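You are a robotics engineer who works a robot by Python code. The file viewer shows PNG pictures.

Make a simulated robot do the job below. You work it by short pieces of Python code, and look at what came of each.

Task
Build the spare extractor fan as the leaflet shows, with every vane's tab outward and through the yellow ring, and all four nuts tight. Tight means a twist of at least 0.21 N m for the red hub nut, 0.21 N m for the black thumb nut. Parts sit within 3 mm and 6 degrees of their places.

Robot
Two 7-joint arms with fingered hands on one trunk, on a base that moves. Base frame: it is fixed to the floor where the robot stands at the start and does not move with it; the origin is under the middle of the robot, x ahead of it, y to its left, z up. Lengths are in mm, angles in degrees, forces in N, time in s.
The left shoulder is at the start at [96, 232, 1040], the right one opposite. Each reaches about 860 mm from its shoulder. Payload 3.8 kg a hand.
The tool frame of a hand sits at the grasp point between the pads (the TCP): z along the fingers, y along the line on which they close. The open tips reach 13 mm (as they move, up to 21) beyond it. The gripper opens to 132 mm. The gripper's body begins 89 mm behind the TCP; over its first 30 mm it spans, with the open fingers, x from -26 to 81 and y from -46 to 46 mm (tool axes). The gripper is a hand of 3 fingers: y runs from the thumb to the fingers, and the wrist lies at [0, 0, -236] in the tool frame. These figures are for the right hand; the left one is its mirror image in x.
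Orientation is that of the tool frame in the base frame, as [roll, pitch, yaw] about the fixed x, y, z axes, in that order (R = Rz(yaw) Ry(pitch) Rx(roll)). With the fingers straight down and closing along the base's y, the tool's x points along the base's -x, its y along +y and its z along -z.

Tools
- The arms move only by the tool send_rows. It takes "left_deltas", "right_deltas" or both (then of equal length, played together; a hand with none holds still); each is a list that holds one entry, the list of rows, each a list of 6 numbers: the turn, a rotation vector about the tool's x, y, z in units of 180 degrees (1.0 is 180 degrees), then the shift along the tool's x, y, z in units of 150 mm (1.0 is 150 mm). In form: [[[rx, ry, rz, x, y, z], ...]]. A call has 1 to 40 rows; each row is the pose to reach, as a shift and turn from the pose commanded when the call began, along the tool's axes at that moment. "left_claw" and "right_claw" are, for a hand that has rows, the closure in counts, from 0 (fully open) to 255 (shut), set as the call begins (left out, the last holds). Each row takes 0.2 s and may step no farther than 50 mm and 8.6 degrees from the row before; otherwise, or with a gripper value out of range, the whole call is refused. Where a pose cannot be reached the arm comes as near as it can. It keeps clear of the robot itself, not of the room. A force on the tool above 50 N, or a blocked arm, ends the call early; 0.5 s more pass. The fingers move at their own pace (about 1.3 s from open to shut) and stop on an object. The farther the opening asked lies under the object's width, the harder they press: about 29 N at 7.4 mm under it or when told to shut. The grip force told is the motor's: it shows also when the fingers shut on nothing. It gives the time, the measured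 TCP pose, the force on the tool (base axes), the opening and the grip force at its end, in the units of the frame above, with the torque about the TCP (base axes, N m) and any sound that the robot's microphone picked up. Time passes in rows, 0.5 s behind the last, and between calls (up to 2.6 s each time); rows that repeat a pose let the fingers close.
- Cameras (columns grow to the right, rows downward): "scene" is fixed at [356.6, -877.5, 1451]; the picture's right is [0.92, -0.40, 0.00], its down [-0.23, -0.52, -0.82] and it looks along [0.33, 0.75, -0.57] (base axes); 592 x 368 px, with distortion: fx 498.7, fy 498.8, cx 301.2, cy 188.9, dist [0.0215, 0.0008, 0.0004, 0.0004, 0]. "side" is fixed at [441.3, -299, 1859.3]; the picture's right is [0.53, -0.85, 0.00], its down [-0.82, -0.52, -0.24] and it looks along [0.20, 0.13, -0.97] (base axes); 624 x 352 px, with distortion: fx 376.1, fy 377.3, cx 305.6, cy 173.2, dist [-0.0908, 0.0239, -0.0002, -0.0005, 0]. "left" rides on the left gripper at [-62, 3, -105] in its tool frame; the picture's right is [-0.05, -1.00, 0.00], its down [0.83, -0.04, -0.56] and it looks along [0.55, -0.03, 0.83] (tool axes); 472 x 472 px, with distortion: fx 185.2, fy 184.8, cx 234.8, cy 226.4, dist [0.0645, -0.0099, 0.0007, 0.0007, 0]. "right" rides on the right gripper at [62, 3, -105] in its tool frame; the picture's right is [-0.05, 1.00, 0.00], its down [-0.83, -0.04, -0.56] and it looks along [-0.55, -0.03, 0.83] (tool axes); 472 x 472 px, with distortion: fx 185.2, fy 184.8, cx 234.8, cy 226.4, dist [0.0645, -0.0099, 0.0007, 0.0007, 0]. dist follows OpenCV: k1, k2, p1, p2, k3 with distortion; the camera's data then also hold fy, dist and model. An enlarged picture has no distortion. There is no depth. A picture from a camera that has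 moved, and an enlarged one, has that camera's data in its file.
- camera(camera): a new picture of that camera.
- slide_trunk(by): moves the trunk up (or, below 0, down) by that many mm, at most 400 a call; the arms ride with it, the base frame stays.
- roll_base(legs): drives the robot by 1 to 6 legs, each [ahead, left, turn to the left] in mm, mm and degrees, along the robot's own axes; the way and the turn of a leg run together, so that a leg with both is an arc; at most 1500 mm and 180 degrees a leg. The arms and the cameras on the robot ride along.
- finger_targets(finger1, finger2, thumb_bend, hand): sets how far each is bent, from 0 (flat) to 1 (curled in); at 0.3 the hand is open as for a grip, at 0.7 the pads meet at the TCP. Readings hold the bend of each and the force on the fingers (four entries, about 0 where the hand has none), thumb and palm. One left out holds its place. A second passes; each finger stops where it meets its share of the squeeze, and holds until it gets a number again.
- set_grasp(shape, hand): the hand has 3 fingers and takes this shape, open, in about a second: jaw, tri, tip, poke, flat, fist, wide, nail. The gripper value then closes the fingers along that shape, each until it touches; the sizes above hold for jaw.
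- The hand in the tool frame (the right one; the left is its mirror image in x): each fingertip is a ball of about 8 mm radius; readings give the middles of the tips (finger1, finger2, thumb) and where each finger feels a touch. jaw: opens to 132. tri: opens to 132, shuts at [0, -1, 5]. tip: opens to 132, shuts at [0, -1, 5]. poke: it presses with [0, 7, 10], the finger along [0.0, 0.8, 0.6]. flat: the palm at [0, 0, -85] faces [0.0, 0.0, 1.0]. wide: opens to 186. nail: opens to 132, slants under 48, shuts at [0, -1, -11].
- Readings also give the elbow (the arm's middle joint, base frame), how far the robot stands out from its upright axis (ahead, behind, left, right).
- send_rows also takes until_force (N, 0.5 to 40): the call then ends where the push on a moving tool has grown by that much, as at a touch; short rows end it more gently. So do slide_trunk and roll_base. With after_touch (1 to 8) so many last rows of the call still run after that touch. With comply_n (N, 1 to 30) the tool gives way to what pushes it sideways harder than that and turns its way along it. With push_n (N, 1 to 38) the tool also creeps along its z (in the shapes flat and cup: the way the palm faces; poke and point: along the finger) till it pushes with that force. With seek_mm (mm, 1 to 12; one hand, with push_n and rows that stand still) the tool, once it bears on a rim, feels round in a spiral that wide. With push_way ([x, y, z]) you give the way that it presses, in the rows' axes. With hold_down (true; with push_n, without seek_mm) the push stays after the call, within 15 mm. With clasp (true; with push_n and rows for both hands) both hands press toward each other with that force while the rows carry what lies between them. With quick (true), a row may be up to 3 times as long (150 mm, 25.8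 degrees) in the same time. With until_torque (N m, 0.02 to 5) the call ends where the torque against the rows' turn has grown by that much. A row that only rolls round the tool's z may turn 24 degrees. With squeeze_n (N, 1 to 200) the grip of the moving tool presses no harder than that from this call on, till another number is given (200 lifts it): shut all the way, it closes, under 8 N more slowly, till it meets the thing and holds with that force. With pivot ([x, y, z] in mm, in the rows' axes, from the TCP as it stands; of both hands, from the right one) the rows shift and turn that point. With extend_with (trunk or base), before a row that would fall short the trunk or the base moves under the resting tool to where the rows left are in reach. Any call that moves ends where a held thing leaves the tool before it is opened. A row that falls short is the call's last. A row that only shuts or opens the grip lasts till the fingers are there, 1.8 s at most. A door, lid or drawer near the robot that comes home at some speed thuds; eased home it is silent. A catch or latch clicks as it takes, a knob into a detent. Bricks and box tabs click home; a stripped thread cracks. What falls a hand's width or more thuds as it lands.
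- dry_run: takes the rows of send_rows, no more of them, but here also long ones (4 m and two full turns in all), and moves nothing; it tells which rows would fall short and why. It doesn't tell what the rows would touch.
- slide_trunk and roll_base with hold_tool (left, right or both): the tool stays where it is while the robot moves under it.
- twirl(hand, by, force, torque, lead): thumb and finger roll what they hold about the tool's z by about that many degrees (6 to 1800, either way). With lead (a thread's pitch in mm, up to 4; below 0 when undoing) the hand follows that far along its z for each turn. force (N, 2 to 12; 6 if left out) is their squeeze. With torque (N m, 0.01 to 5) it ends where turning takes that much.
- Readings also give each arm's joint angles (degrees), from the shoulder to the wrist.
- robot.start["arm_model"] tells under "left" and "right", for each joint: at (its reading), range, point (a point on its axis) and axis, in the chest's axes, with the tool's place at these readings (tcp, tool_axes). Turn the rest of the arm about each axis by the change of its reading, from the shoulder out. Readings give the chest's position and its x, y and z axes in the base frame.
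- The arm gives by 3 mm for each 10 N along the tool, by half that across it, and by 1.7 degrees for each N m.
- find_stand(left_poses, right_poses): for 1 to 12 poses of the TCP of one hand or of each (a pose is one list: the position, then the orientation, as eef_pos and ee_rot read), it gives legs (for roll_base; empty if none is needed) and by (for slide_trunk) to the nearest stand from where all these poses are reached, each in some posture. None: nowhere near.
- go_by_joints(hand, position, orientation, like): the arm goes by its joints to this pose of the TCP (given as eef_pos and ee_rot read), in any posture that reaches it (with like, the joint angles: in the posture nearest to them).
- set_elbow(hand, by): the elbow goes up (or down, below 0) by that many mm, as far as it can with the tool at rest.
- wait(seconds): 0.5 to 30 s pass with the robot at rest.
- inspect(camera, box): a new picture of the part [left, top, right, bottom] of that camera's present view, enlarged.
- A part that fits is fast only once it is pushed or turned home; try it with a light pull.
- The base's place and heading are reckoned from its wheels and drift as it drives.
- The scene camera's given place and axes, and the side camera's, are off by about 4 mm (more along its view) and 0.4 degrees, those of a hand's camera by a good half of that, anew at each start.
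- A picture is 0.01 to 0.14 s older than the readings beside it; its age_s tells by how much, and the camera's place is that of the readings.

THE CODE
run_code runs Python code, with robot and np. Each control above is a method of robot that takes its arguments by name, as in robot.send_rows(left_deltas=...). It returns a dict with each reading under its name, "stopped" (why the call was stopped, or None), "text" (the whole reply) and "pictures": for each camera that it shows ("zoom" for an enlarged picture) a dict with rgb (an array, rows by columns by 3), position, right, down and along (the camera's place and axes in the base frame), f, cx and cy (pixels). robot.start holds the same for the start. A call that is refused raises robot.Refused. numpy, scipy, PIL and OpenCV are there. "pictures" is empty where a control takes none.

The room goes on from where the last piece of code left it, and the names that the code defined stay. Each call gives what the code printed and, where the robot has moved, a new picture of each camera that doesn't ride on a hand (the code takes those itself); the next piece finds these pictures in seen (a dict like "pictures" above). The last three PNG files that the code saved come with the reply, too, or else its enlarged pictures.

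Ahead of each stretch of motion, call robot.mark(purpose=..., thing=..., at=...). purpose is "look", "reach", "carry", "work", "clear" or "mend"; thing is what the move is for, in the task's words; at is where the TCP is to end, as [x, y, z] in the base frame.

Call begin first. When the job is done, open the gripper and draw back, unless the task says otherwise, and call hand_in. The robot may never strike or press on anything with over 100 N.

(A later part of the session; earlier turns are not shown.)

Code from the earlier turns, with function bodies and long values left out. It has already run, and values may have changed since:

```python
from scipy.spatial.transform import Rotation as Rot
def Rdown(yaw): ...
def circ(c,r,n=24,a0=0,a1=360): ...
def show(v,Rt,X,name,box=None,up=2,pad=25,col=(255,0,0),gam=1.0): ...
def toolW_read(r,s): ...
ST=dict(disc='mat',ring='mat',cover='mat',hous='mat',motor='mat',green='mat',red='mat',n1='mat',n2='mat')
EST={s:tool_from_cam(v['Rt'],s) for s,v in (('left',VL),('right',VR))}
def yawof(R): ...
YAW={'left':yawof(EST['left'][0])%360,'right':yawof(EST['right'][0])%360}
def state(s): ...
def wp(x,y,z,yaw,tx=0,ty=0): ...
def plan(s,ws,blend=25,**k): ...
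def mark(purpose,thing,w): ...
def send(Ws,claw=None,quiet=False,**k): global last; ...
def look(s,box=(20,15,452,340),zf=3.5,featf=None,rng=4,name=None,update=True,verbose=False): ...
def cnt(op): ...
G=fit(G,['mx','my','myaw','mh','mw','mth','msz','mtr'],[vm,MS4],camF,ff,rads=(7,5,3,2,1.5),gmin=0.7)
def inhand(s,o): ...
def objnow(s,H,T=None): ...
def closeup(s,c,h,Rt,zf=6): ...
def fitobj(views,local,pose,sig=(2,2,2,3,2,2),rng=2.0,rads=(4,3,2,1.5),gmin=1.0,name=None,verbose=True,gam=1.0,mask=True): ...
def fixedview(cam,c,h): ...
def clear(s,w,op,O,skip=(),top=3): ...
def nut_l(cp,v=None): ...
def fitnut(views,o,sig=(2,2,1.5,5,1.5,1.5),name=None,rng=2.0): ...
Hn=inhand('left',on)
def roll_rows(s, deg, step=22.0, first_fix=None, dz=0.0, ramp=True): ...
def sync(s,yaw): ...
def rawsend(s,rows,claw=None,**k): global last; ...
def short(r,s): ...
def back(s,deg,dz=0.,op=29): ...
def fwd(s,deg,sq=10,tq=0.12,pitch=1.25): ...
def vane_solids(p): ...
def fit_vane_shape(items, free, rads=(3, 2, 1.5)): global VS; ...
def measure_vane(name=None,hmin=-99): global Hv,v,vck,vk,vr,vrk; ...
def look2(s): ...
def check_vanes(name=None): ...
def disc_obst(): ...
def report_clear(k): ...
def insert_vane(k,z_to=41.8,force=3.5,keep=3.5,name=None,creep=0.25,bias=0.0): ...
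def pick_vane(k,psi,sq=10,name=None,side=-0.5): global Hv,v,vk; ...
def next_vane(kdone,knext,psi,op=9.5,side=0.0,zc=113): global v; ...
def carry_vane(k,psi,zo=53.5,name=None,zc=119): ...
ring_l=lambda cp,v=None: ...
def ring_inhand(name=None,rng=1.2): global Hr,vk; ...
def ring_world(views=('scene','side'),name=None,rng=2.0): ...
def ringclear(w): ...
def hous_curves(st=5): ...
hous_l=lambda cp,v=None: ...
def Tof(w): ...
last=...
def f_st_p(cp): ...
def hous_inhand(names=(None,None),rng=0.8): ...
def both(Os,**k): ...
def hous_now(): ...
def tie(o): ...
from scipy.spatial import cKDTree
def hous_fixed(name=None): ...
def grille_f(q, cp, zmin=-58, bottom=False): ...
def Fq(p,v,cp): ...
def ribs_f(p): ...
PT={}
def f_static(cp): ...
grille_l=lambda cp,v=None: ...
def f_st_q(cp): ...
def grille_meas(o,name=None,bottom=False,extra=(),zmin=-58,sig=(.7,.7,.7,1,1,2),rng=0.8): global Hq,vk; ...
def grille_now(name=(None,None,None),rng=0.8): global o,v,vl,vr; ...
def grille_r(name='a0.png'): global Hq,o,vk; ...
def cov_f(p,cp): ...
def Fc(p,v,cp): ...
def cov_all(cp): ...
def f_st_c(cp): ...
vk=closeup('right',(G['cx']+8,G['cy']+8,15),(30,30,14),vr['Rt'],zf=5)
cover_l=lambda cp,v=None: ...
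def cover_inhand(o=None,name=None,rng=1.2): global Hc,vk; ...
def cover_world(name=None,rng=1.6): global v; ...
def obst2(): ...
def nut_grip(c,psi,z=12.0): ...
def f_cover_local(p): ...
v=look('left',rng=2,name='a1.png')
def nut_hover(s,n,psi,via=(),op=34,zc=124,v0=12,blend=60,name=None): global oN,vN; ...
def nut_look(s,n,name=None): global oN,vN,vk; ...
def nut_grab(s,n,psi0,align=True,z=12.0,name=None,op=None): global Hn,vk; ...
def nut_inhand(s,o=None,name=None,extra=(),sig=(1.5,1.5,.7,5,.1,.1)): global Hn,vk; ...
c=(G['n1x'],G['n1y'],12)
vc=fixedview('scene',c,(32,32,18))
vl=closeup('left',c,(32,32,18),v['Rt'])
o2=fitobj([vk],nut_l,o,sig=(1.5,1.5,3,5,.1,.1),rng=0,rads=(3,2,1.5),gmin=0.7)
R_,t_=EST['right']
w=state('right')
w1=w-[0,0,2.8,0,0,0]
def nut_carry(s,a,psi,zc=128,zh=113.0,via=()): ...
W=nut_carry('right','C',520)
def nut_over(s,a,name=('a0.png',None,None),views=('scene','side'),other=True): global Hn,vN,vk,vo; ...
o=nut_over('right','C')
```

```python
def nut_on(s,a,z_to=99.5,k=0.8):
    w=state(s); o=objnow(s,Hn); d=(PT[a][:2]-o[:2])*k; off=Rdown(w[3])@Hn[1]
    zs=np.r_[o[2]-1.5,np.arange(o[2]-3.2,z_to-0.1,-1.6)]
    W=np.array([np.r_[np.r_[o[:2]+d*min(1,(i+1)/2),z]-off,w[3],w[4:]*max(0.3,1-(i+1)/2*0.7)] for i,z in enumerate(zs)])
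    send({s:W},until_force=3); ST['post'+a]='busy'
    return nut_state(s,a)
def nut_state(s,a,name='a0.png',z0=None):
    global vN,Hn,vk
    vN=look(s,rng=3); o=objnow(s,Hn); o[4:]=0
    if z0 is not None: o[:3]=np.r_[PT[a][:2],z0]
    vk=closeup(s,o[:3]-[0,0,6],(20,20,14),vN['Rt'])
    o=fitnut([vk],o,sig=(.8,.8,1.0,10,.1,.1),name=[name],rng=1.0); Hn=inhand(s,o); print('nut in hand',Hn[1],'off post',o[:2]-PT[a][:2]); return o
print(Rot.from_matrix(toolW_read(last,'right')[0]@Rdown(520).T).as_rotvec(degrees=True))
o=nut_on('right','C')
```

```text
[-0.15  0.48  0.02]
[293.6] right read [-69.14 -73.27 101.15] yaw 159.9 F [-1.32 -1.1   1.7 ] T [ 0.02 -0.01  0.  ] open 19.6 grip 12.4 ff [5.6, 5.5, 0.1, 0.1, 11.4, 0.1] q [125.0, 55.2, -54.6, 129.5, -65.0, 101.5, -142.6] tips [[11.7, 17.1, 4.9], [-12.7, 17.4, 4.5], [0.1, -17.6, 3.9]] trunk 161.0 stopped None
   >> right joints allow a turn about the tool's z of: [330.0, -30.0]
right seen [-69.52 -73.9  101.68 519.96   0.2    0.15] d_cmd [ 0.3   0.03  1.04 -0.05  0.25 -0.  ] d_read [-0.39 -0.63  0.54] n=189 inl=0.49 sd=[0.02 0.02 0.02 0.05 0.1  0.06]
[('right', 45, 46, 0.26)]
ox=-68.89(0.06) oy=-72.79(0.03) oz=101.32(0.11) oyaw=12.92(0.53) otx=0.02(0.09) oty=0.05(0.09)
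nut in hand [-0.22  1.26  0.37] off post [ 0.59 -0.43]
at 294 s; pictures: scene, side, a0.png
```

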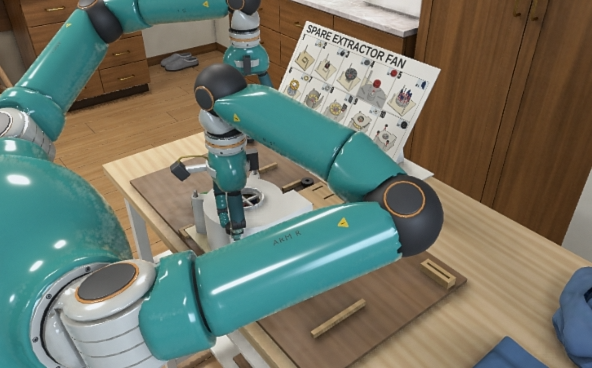

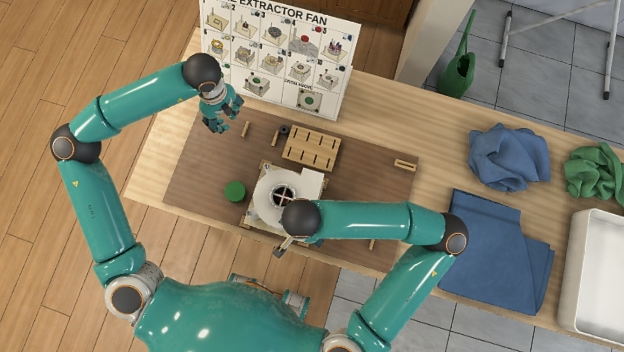

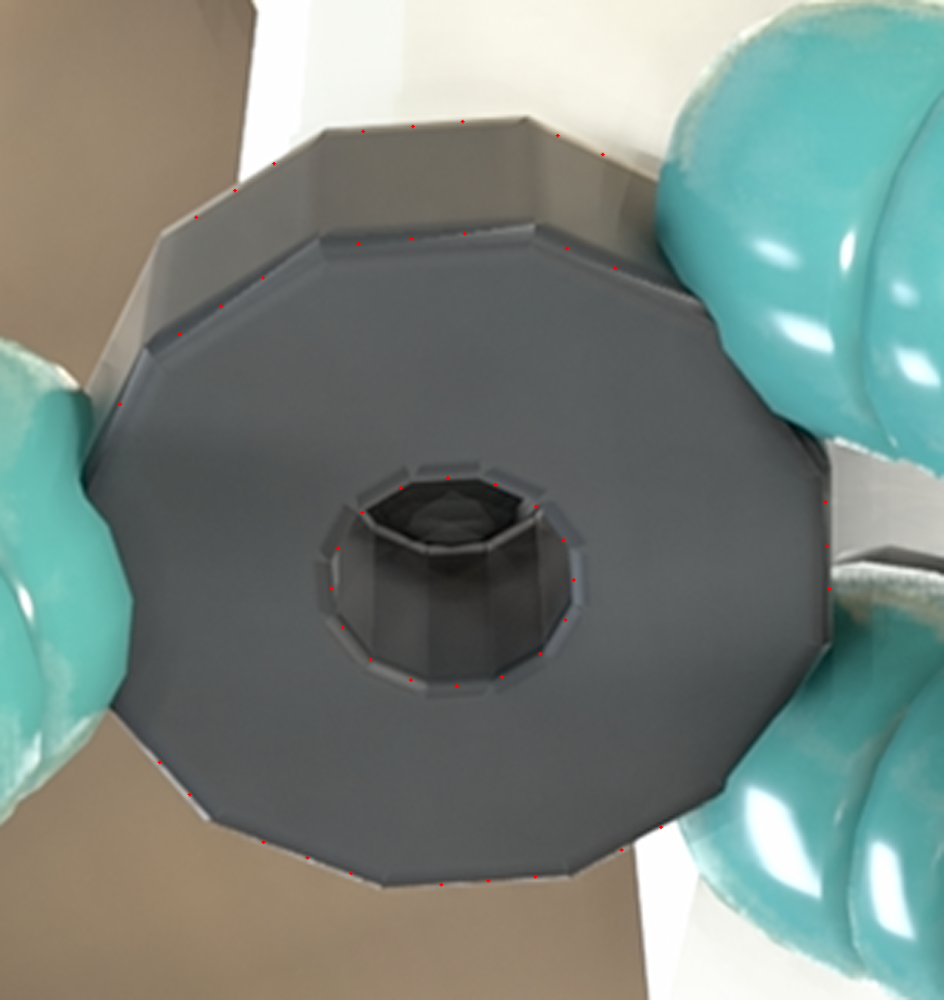

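```python
PIV=[-0.1,1.4,6.0]; mark('work','black thumb nut',state('right')-[0,0,4,0,0,0])
r=rawsend('right',roll_rows('right',300,23.),255,pivot=PIV,push_n=3,until_torque=0.12); short(r,'right'); sync('right',220)
o=nut_state('right','C')
```

```text
[297.3] z [-67.95 -73.89 101.45] yaw -140.2 F [ 0.03 -1.46  2.9 ] Tz 0.02 open 19.5 ff [6.7, 5.6, 0.0, 0.0, 11.9, 0.0] q7 145.0 []
right seen [-68.39 -72.61  99.44 219.68   0.53   0.2 ] d_cmd [-0.43  1.28 -2.   -0.14  0.15  0.02] d_read [-0.43  1.28 -2.  ] n=202 inl=0.53 sd=[0.02 0.02 0.02 0.1  0.09 0.09]
[('right', 49, 50, 0.27)]
ox=-69.20(0.04) oy=-71.63(0.03) oz=99.92(0.09) oyaw=12.10(0.48) otx=-0.05(0.09) oty=0.06(0.09)
nut in hand [-0.    1.27 -0.47] off post [0.29 0.72]
at 297 s; pictures: scene, side, a0.png
```

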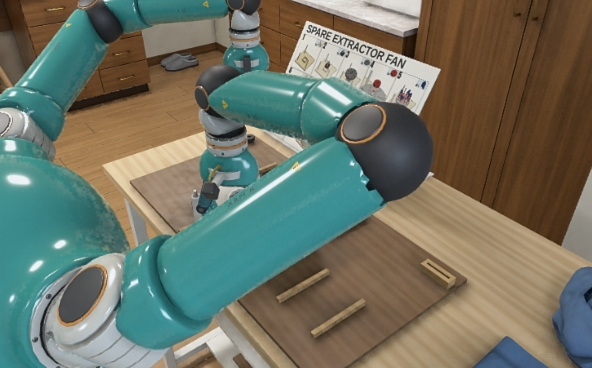

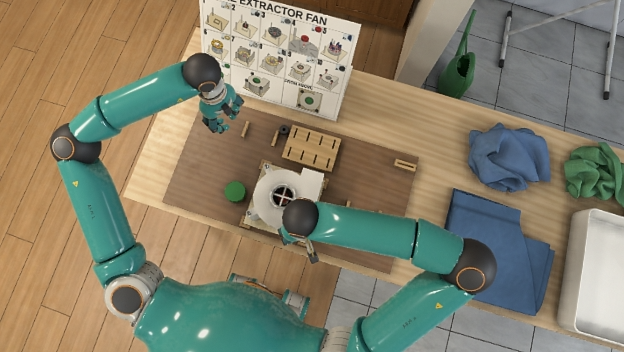

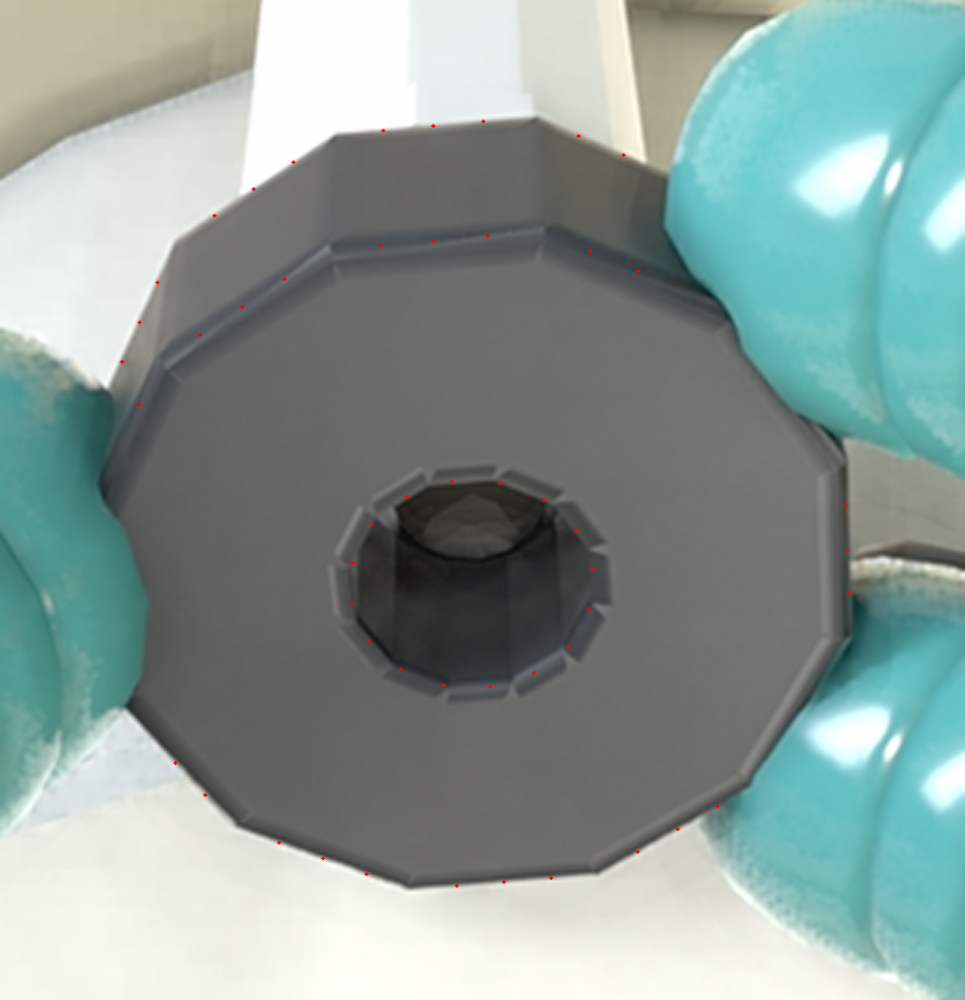

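```python
r=back('right',300,dz=-1.8); sync('right',520); o=nut_state('right','C',name=None,z0=100.2)
r=fwd('right',300); sync('right',220); print(r['stopped']); o=nut_state('right','C',z0=99.2)
```

```text
[301.4] z [-69.8  -73.82 102.15] yaw 160.0 F [ 0.87 -0.64 -0.3 ] Tz 0.01 open 29.0 ff [0.0, 0.0, 0.1, 0.0, 0.1, 0.0] q7 -142.9 []
right seen [-69.58 -73.56 101.84 520.01   0.21   0.31] d_cmd [ 0.22  0.26 -0.3  -0.01  0.02  0.06] d_read [ 0.22  0.26 -0.3 ] n=196 inl=0.46 sd=[0.02 0.02 0.02 0.05 0.09 0.06]
[('right', 62, 64, 0.39)]
ox=-68.86(0.05) oy=-72.85(0.03) oz=100.26(0.10) oyaw=13.66(0.48) otx=0.03(0.09) oty=0.05(0.09)
nut in hand [-0.44  0.91  1.58] off post [ 0.62 -0.49]
[305.2] z [-68.15 -74.25 100.75] yaw -140.2 F [ 0.42 -1.14 -0.8 ] Tz -0.02 open 20.1 ff [4.3, 5.1, 0.0, 0.1, 8.9, 0.1] q7 145.8 []
None
right seen [-68.32 -72.38  99.49 219.72   0.13   0.03] d_cmd [-0.17  1.87 -1.25 -0.1   0.06 -0.03] d_read [-0.17  1.87 -1.25] n=202 inl=0.58 sd=[0.02 0.03 0.02 0.1  0.12 0.09]
[('right', 48, 49, 0.28)]
ox=-68.93(0.05) oy=-71.33(0.03) oz=98.69(0.09) oyaw=13.70(0.50) otx=-0.06(0.09) oty=0.05(0.09)
nut in hand [-0.2   1.19  0.81] off post [0.55 1.02]
at 305 s; pictures: scene, side, a0.png
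```

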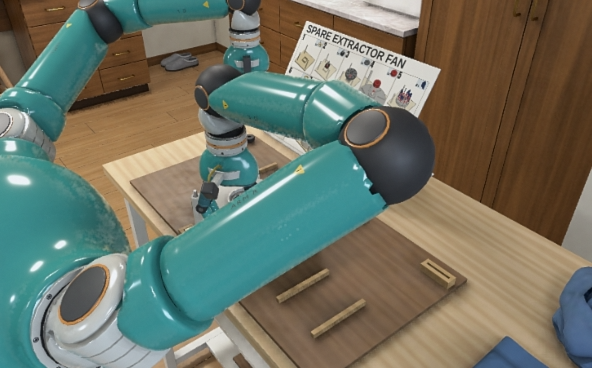

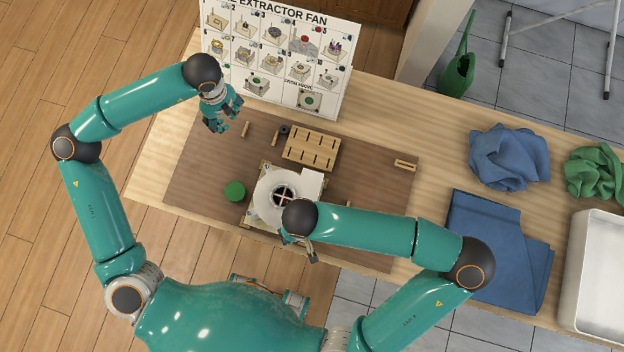

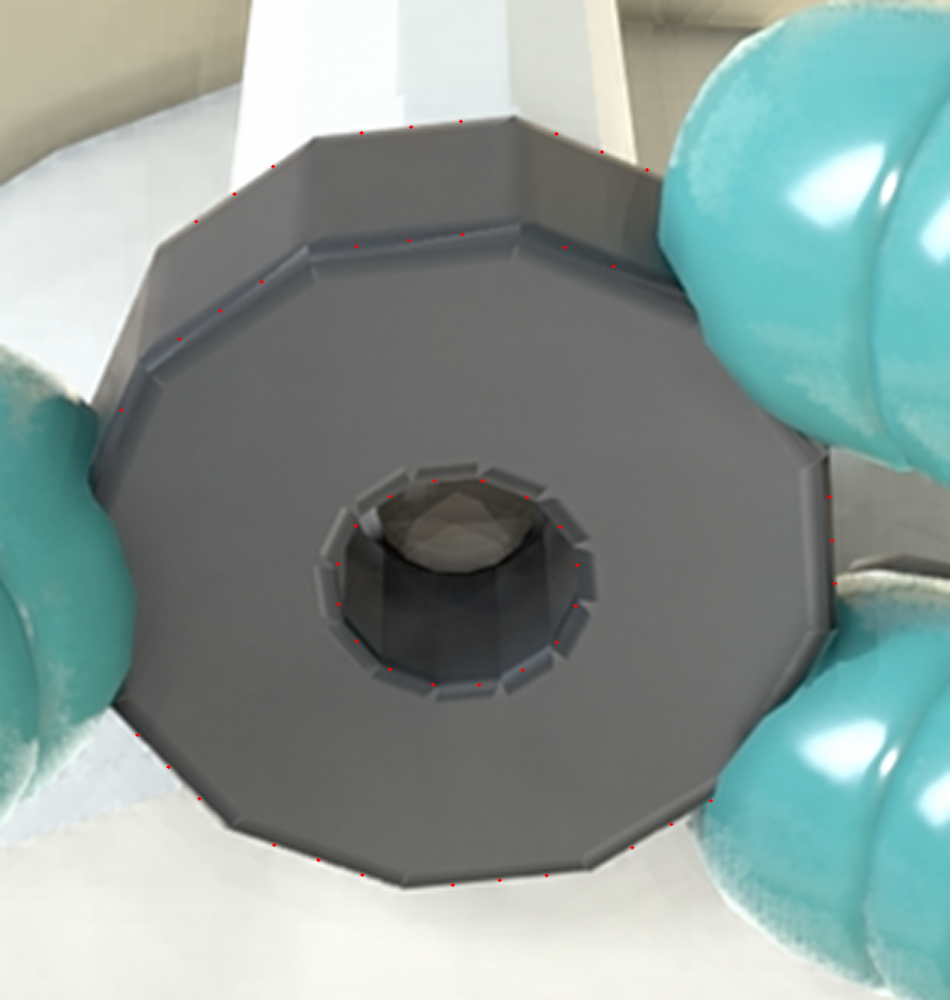

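```python
r=back('right',300,dz=0.4); sync('right',520); o=nut_state('right','C',name=None,z0=99.2)
r=fwd('right',300); print(r['stopped']); sync('right',220); o=nut_state('right','C',z0=98.0)
```

```text
[309.3] z [-69.58 -73.77 100.55] yaw 160.1 F [-0.05 -0.19 -0.9 ] Tz 0.05 open 27.6 ff [0.0, 0.0, 0.0, 0.1, 0.0, 0.0] q7 -142.1 []
right seen [-69.34 -73.79 100.48 520.18   0.21   0.38] d_cmd [ 0.24 -0.02 -0.06  0.06 -0.02  0.03] d_read [ 0.24 -0.02 -0.06] n=191 inl=0.45 sd=[0.02 0.02 0.02 0.05 0.09 0.06]
[('right', 62, 64, 0.35)]
ox=-68.91(0.05) oy=-72.80(0.02) oz=99.29(0.09) oyaw=15.15(0.46) otx=0.05(0.09) oty=0.06(0.09)
nut in hand [-0.08  1.08  1.19] off post [ 0.57 -0.44]
[313.1] z [-67.42 -73.41  99.55] yaw -140.1 F [ 0.06 -0.95  0.5 ] Tz 0.05 open 20.0 ff [4.7, 4.6, 0.0, 0.0, 8.7, 0.0] q7 145.5 []
None
right seen [-68.37 -72.59  98.11 219.86   0.28   0.24] d_cmd [-0.96  0.82 -1.44 -0.06  0.13  0.11] d_read [-0.96  0.82 -1.44] n=201 inl=0.58 sd=[0.02 0.02 0.02 0.09 0.1  0.09]
[('right', 45, 48, 0.21)]
ox=-69.25(0.04) oy=-71.61(0.03) oz=98.01(0.09) oyaw=14.38(0.49) otx=-0.03(0.09) oty=0.04(0.09)
nut in hand [0.05 1.31 0.1 ] off post [0.23 0.74]
at 313 s; pictures: scene, side, a0.png
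```

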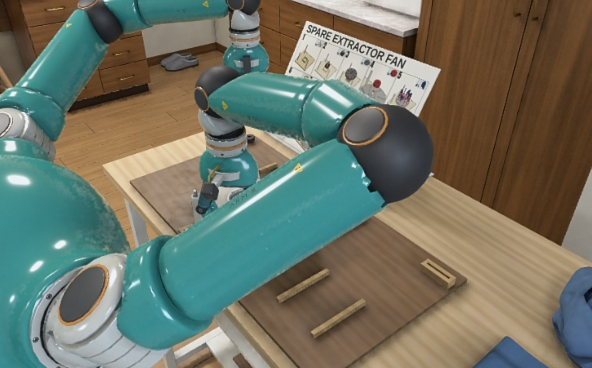

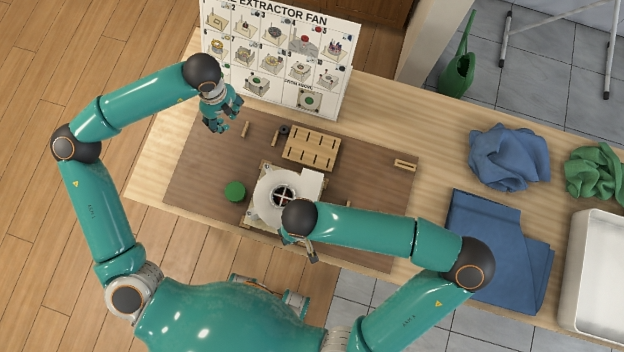

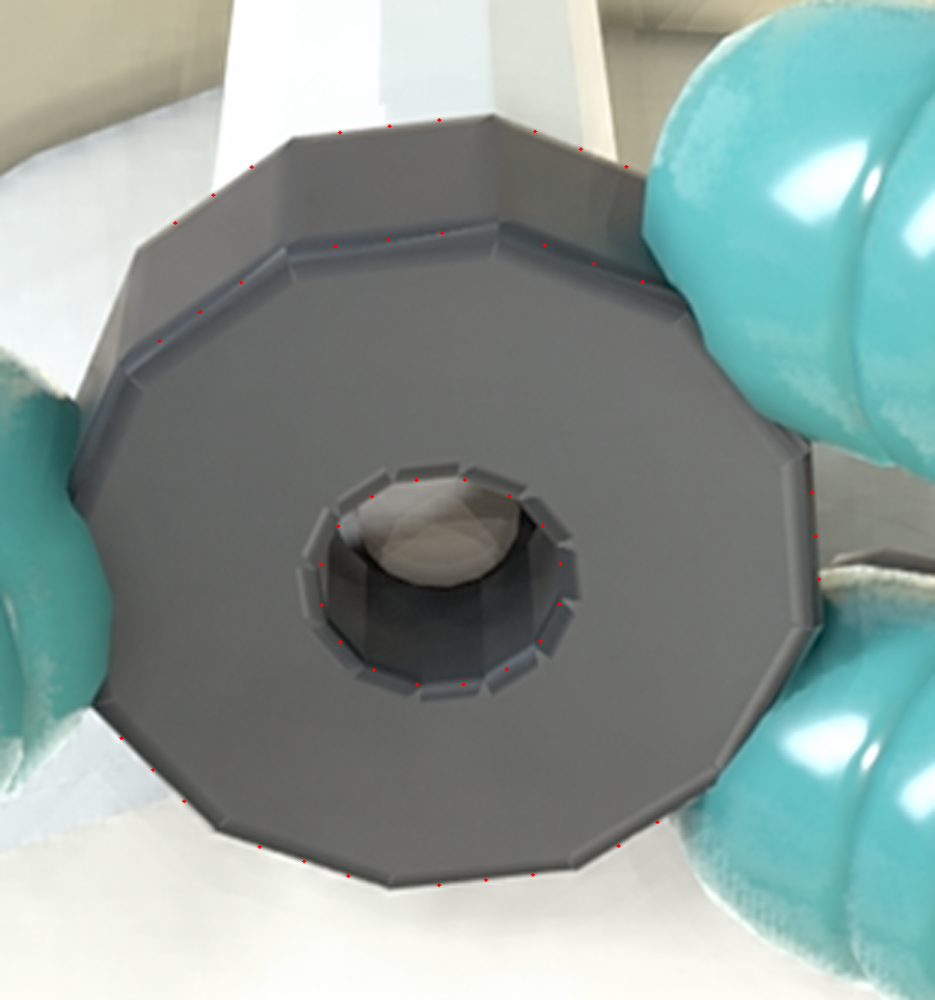

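```python
r=back('right',300,dz=-0.2); sync('right',520); o=nut_state('right','C',name=None,z0=98.2)
def seat(s,deg=300,step=13.,sq=20,tq=0.13):
    r=rawsend(s,[[0.]*6]*2+roll_rows(s,deg,step,dz=1.25*deg/360),255,pivot=PIV,squeeze_n=sq,until_torque=tq); short(r,s); print(r['stopped']); return r
def yaw_after(s,y0):
    y=yawof(toolW_read(last,s)[0]); return y0-((y0-y+10)%360-10)
r=seat('right'); sync('right',yaw_after('right',520)); print(YAW['right']); o=nut_state('right','C',z0=97.4)
```

```text
[317.2] z [-69.94 -73.16  99.75] yaw 159.8 F [-0.69  0.91  0.2 ] Tz 0.0 open 27.3 ff [0.0, 0.1, 0.0, 0.1, 0.1, 0.0] q7 -142.1 []
right seen [-69.65 -73.54  99.43 519.99   0.38   0.16] d_cmd [ 0.28 -0.38 -0.32  0.17  0.06  0.17] d_read [ 0.28 -0.38 -0.32] n=191 inl=0.48 sd=[0.01 0.02 0.02 0.05 0.09 0.06]
[('right', 62, 64, 0.35)]
ox=-68.96(0.05) oy=-72.72(0.02) oz=98.21(0.09) oyaw=16.08(0.46) otx=0.06(0.09) oty=0.05(0.09)
nut in hand [-0.37  1.    1.22] off post [ 0.52 -0.37]
[323.3] z [-68.94 -72.91  97.35] yaw -140.2 F [-0.54 -0.89 -0.3 ] Tz 0.02 open 18.5 ff [10.2, 10.7, 0.1, 0.0, 19.1, 0.0] q7 145.5 []
None
219.82035460851614
right seen [-68.51 -72.58  97.03 219.67   0.47   0.17] d_cmd [ 0.42  0.33 -0.32 -0.15  0.11  0.13] d_read [ 0.42  0.33 -0.32] n=201 inl=0.52 sd=[0.02 0.03 0.02 0.1  0.1  0.09]
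[('right', 43, 45, 0.19)]
ox=-69.26(0.05) oy=-71.62(0.03) oz=96.95(0.09) oyaw=13.77(0.50) otx=-0.03(0.09) oty=0.04(0.09)
nut in hand [-0.04  1.21  0.09] off post [0.23 0.74]
at 323 s; pictures: scene, side, a0.png
```

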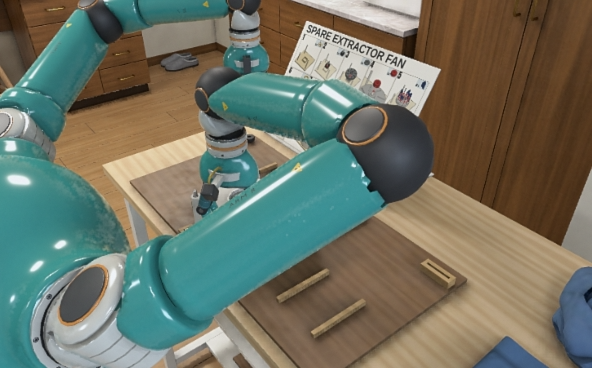

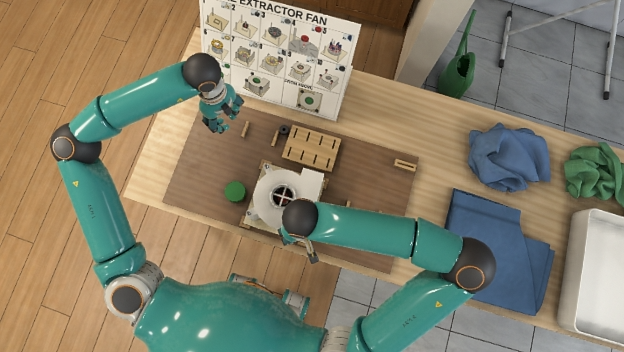

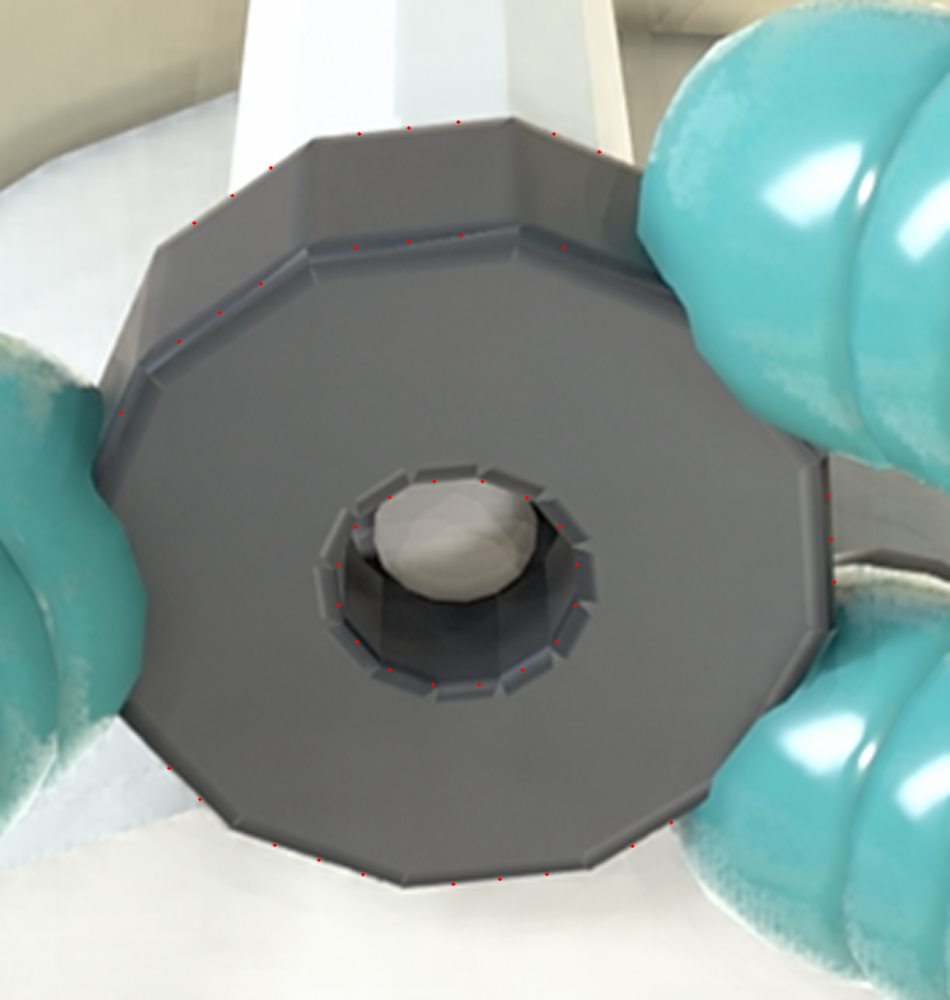

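```python
r=back('right',300,dz=-0.2); sync('right',520); o=nut_state('right','C',name=None,z0=97.1)
r=seat('right'); sync('right',yaw_after('right',520)); print(YAW['right']); o=nut_state('right','C',z0=96.8)
```

```text
[327.6] z [-68.57 -75.07  98.05] yaw 160.0 F [-0.66 -0.14 -1.5 ] Tz 0.0 open 28.0 ff [0.0, 0.0, 0.1, 0.1, 0.0, 0.0] q7 -142.7 []
right seen [-69.53 -73.88  97.86 520.19   0.26   0.3 ] d_cmd [-0.95  1.19 -0.19  0.17  0.03 -0.05] d_read [-0.95  1.19 -0.19] n=179 inl=0.47 sd=[0.02 0.02 0.02 0.05 0.09 0.06]
[('right', 63, 64, 0.42)]
ox=-68.95(0.05) oy=-72.75(0.02) oz=97.17(0.09) oyaw=15.19(0.45) otx=0.03(0.09) oty=0.04(0.09)
nut in hand [-0.16  1.26  0.69] off post [ 0.53 -0.39]
[334.3] z [-67.76 -73.53  97.35] yaw -139.9 F [ 0.54  0.89 -0.1 ] Tz 0.07 open 16.8 ff [10.5, 8.9, 0.0, 0.1, 16.3, 0.0] q7 144.9 []
None
220.1203546085161
right seen [-67.69 -72.19  96.59 220.17   0.23   0.42] d_cmd [ 0.07  1.33 -0.76  0.04 -0.    0.23] d_read [ 0.07  1.33 -0.76] n=197 inl=0.56 sd=[0.02 0.03 0.02 0.09 0.1  0.08]
[('right', 41, 42, 0.2)]
ox=-69.12(0.05) oy=-71.55(0.04) oz=96.16(0.11) oyaw=16.91(0.55) otx=-0.04(0.09) oty=0.06(0.09)
nut in hand [0.68 1.42 0.44] off post [0.36 0.81]
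at 334 s; pictures: scene, side, a0.png
```

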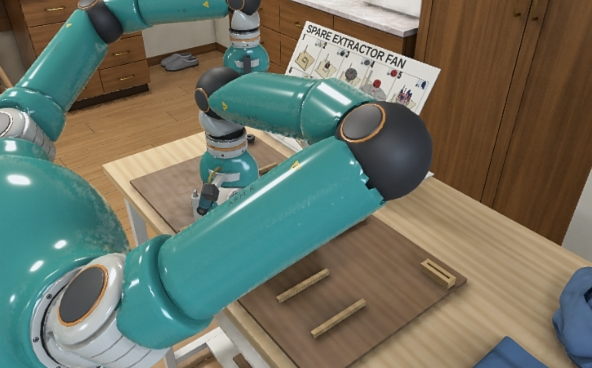

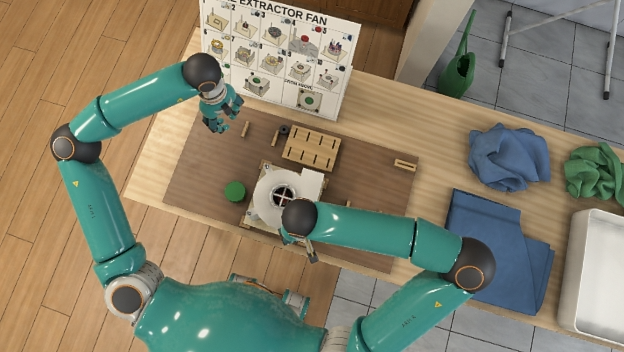

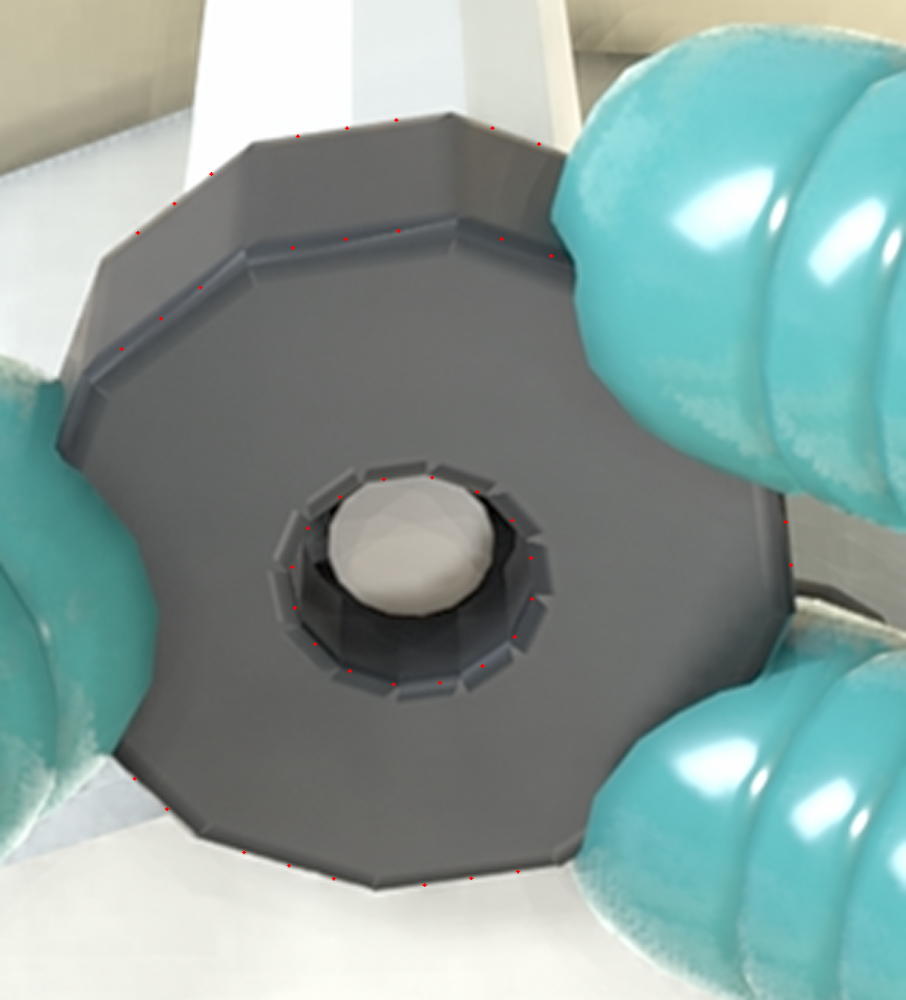

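```python
print(last['right_fingertips'],last['right_bend'],last['right_torque'],last['right_finger_force'])
vo=look('left',rng=2); c=PT['C'][:3]-[0,0,8]
vl=closeup('left',c,(25,25,18),vo['Rt']); show(vl,vl['Rt'],None,'a1.png',box=[0,0,3000,3000],up=None,gam=0.8)
show(vN,vN['Rt'],vN['F'][0],'a2.png',box=[0,0,3000,3000],up=None)
vsd=fixedview('side',c,(45,45,18)); show(vsd,vsd['Rt'],None,'a0.png',box=[0,0,3000,3000],up=None,gam=0.8)
```

```text
[[12.0, 15.5, 3.5], [-11.6, 14.2, 5.2], [-1.0, -16.7, 3.1]] [0.66, 0.66, 0.65] [0.04, -0.03, 0.07] 20.4
left seen [135.35 185.68 145.11 240.21  -0.33   0.12] d_cmd [ 0.32 -0.07 -0.06  0.01  0.01  0.04] d_read [-0.27  1.02  1.36] n=259 inl=0.77 sd=[0.02 0.02 0.01 0.12 0.12 0.08]
at 334 s; pictures: a1.png, a2.png, a0.png
```

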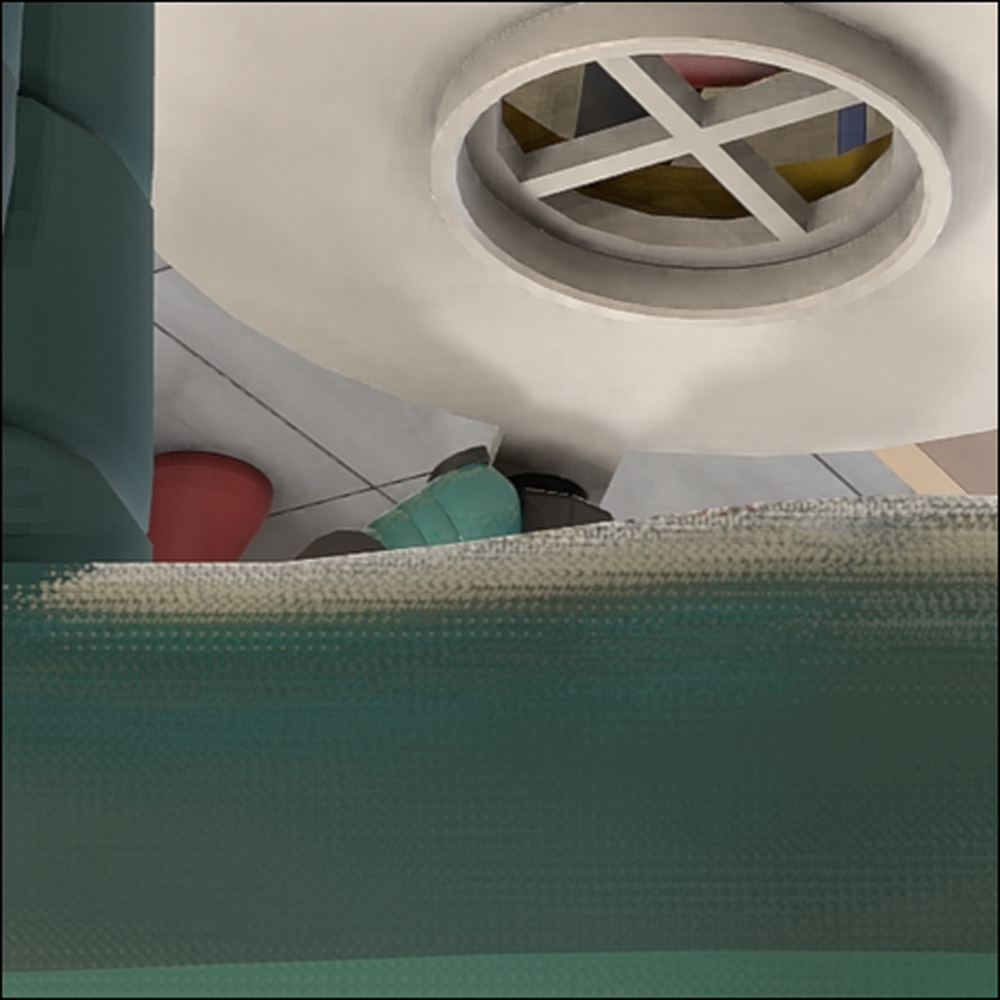

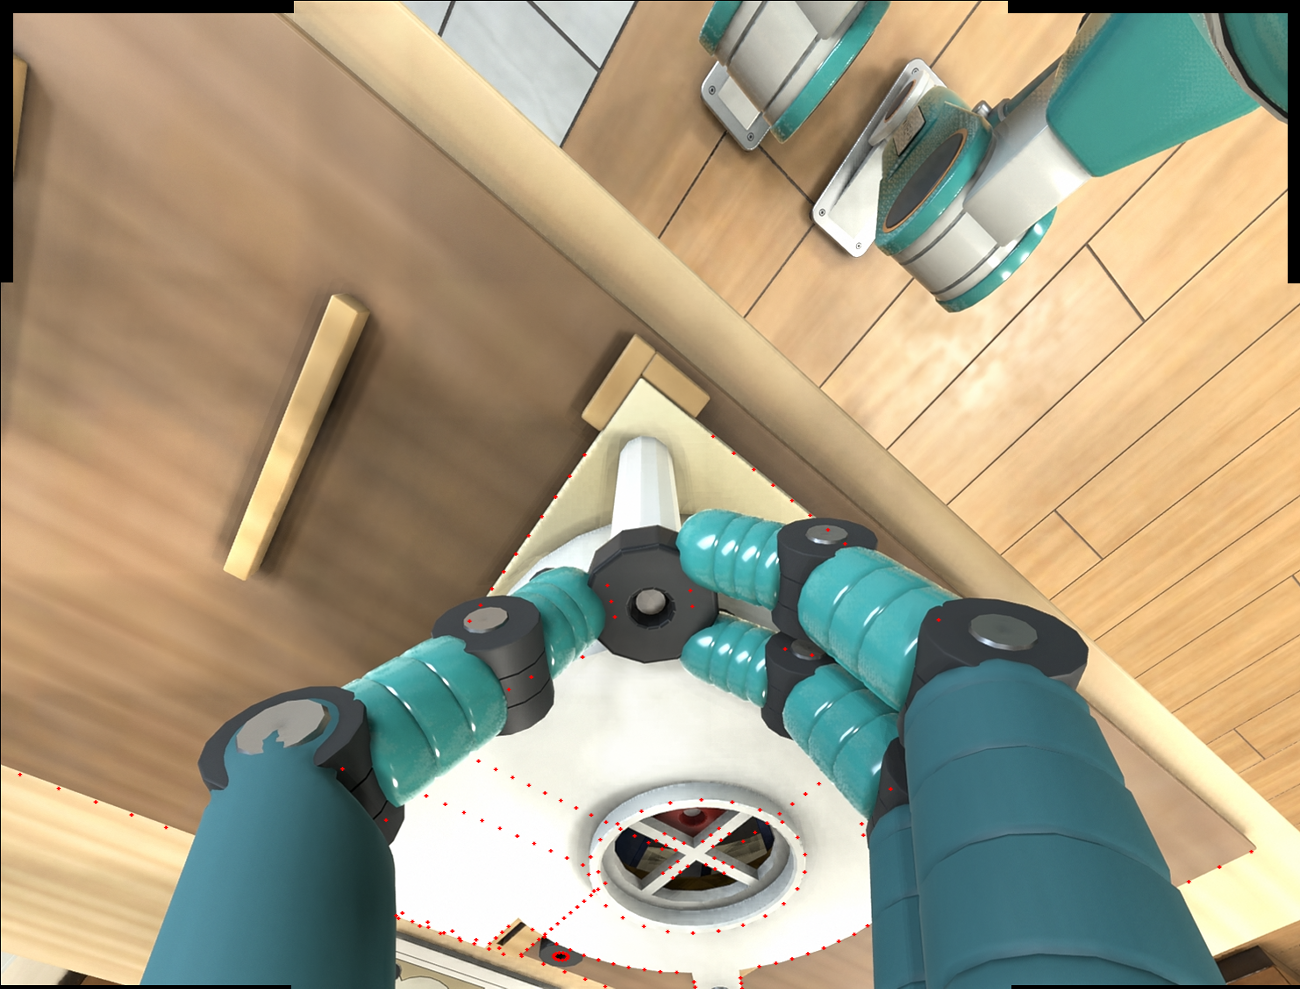

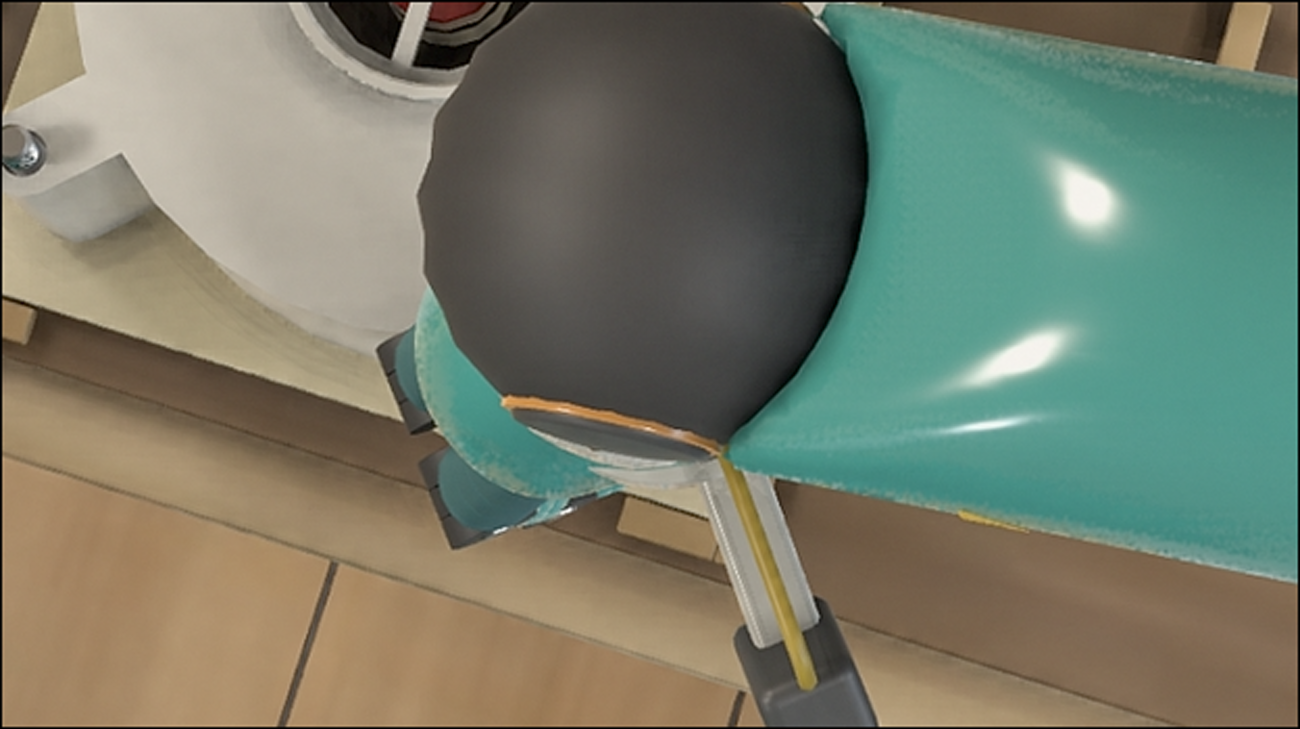

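```python
print([l for l in last['text'].split('\n') if 'allow' in l])
def tighten(s,deg=75,tq=0.30,sq=26):
    r=rawsend(s,roll_rows(s,deg,2.5,dz=1.25*deg/360,ramp=False),255,pivot=PIV,squeeze_n=sq,until_torque=tq); short(r,s); print(r['stopped'],r[s+'_torque'],r[s+'_fingertips']); return r
y0=YAW['right']; r=tighten('right',deg=27.5,tq=0.25); sync('right',yaw_after('right',y0)); print(y0-YAW['right'])
o=nut_state('right','C',z0=96.3)
```

```text
["right joints allow a turn about the tool's z of: [30.0, -330.0]"]
[337.4] z [-67.71 -73.75  98.15] yaw -167.3 F [ 0.82 -0.01 -1.  ] Tz 0.14 open 16.5 ff [15.1, 11.3, 0.0, 0.0, 22.1, 0.1] q7 170.7 []
None [0.04, 0.03, 0.14] [[13.0, 14.2, 5.8], [-11.6, 14.2, 5.2], [0.3, -15.7, 2.9]]
27.44533868969495
right seen [-68.19 -73.37  96.92 192.88   0.22   0.04] d_cmd [-0.48  0.38 -1.23  0.16  0.09 -0.3 ] d_read [-0.48  0.38 -1.23] n=262 inl=0.52 sd=[0.02 0.01 0.02 0.06 0.07 0.06]
[('right', 41, 44, 0.2)]
ox=-69.32(0.06) oy=-71.80(0.02) oz=96.43(0.10) oyaw=21.73(0.52) otx=-0.05(0.09) oty=0.04(0.09)
nut in hand [0.75 1.78 0.49] off post [0.16 0.56]
at 337 s; pictures: scene, side, a0.png
```

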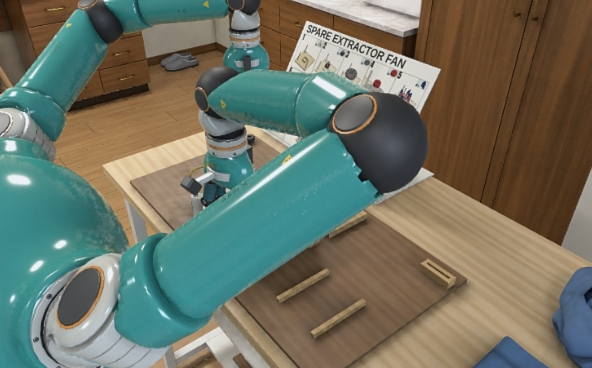

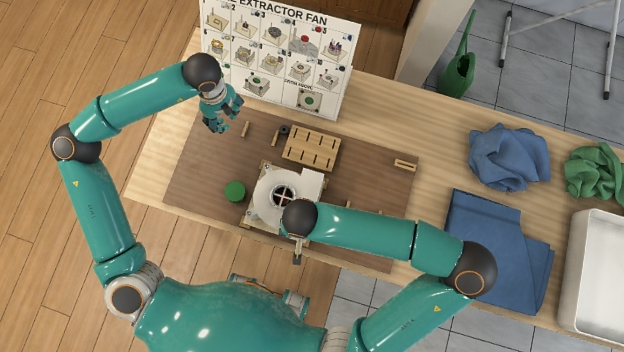

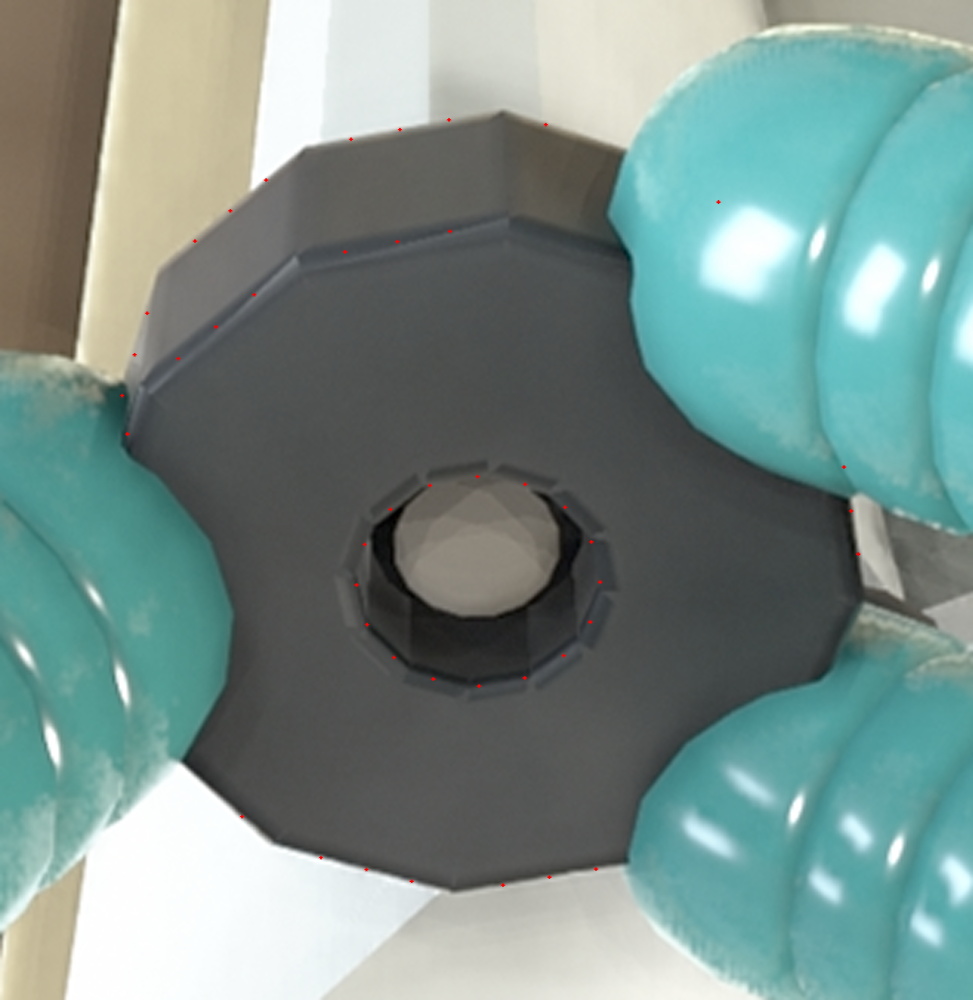

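```python
o=nut_state('right','C','a0.png')
print(o, Hn, state('right'))
print(last['right_fingertips'], last['right_opening'], last['right_finger forces'])
```

```text
right seen [-68.19 -73.35  96.92 192.88   0.21   0.04] d_cmd [-0.    0.02 -0.   -0.   -0.   -0.  ] d_read [-0.48  0.39 -1.23] n=262 inl=0.52 sd=[0.02 0.01 0.02 0.06 0.07 0.06]
[('right', 42, 44, 0.31)]
ox=-69.30(0.06) oy=-71.79(0.02) oz=96.40(0.10) oyaw=21.63(0.52) otx=-0.04(0.09) oty=0.05(0.09)
nut in hand [0.73 1.77 0.52] off post [0.18 0.57]
[-69.3  -71.79  96.4   21.63  -0.04   0.05] (array([[-0.99,  0.15, -0.  ],
       [ 0.15,  0.99,  0.  ],
       [ 0.  ,  0.  , -1.  ]]), array([0.73, 1.77, 0.52])) [-68.19 -73.35  96.92 192.88   0.21   0.04]
[[13.0, 14.2, 5.8], [-11.6, 14.2, 5.2], [0.3, -15.7, 2.9]] 16.5 [15.1, 11.3, 0.0, 0.0, 22.1, 0.1]
at 337 s; pictures: a0.png
```

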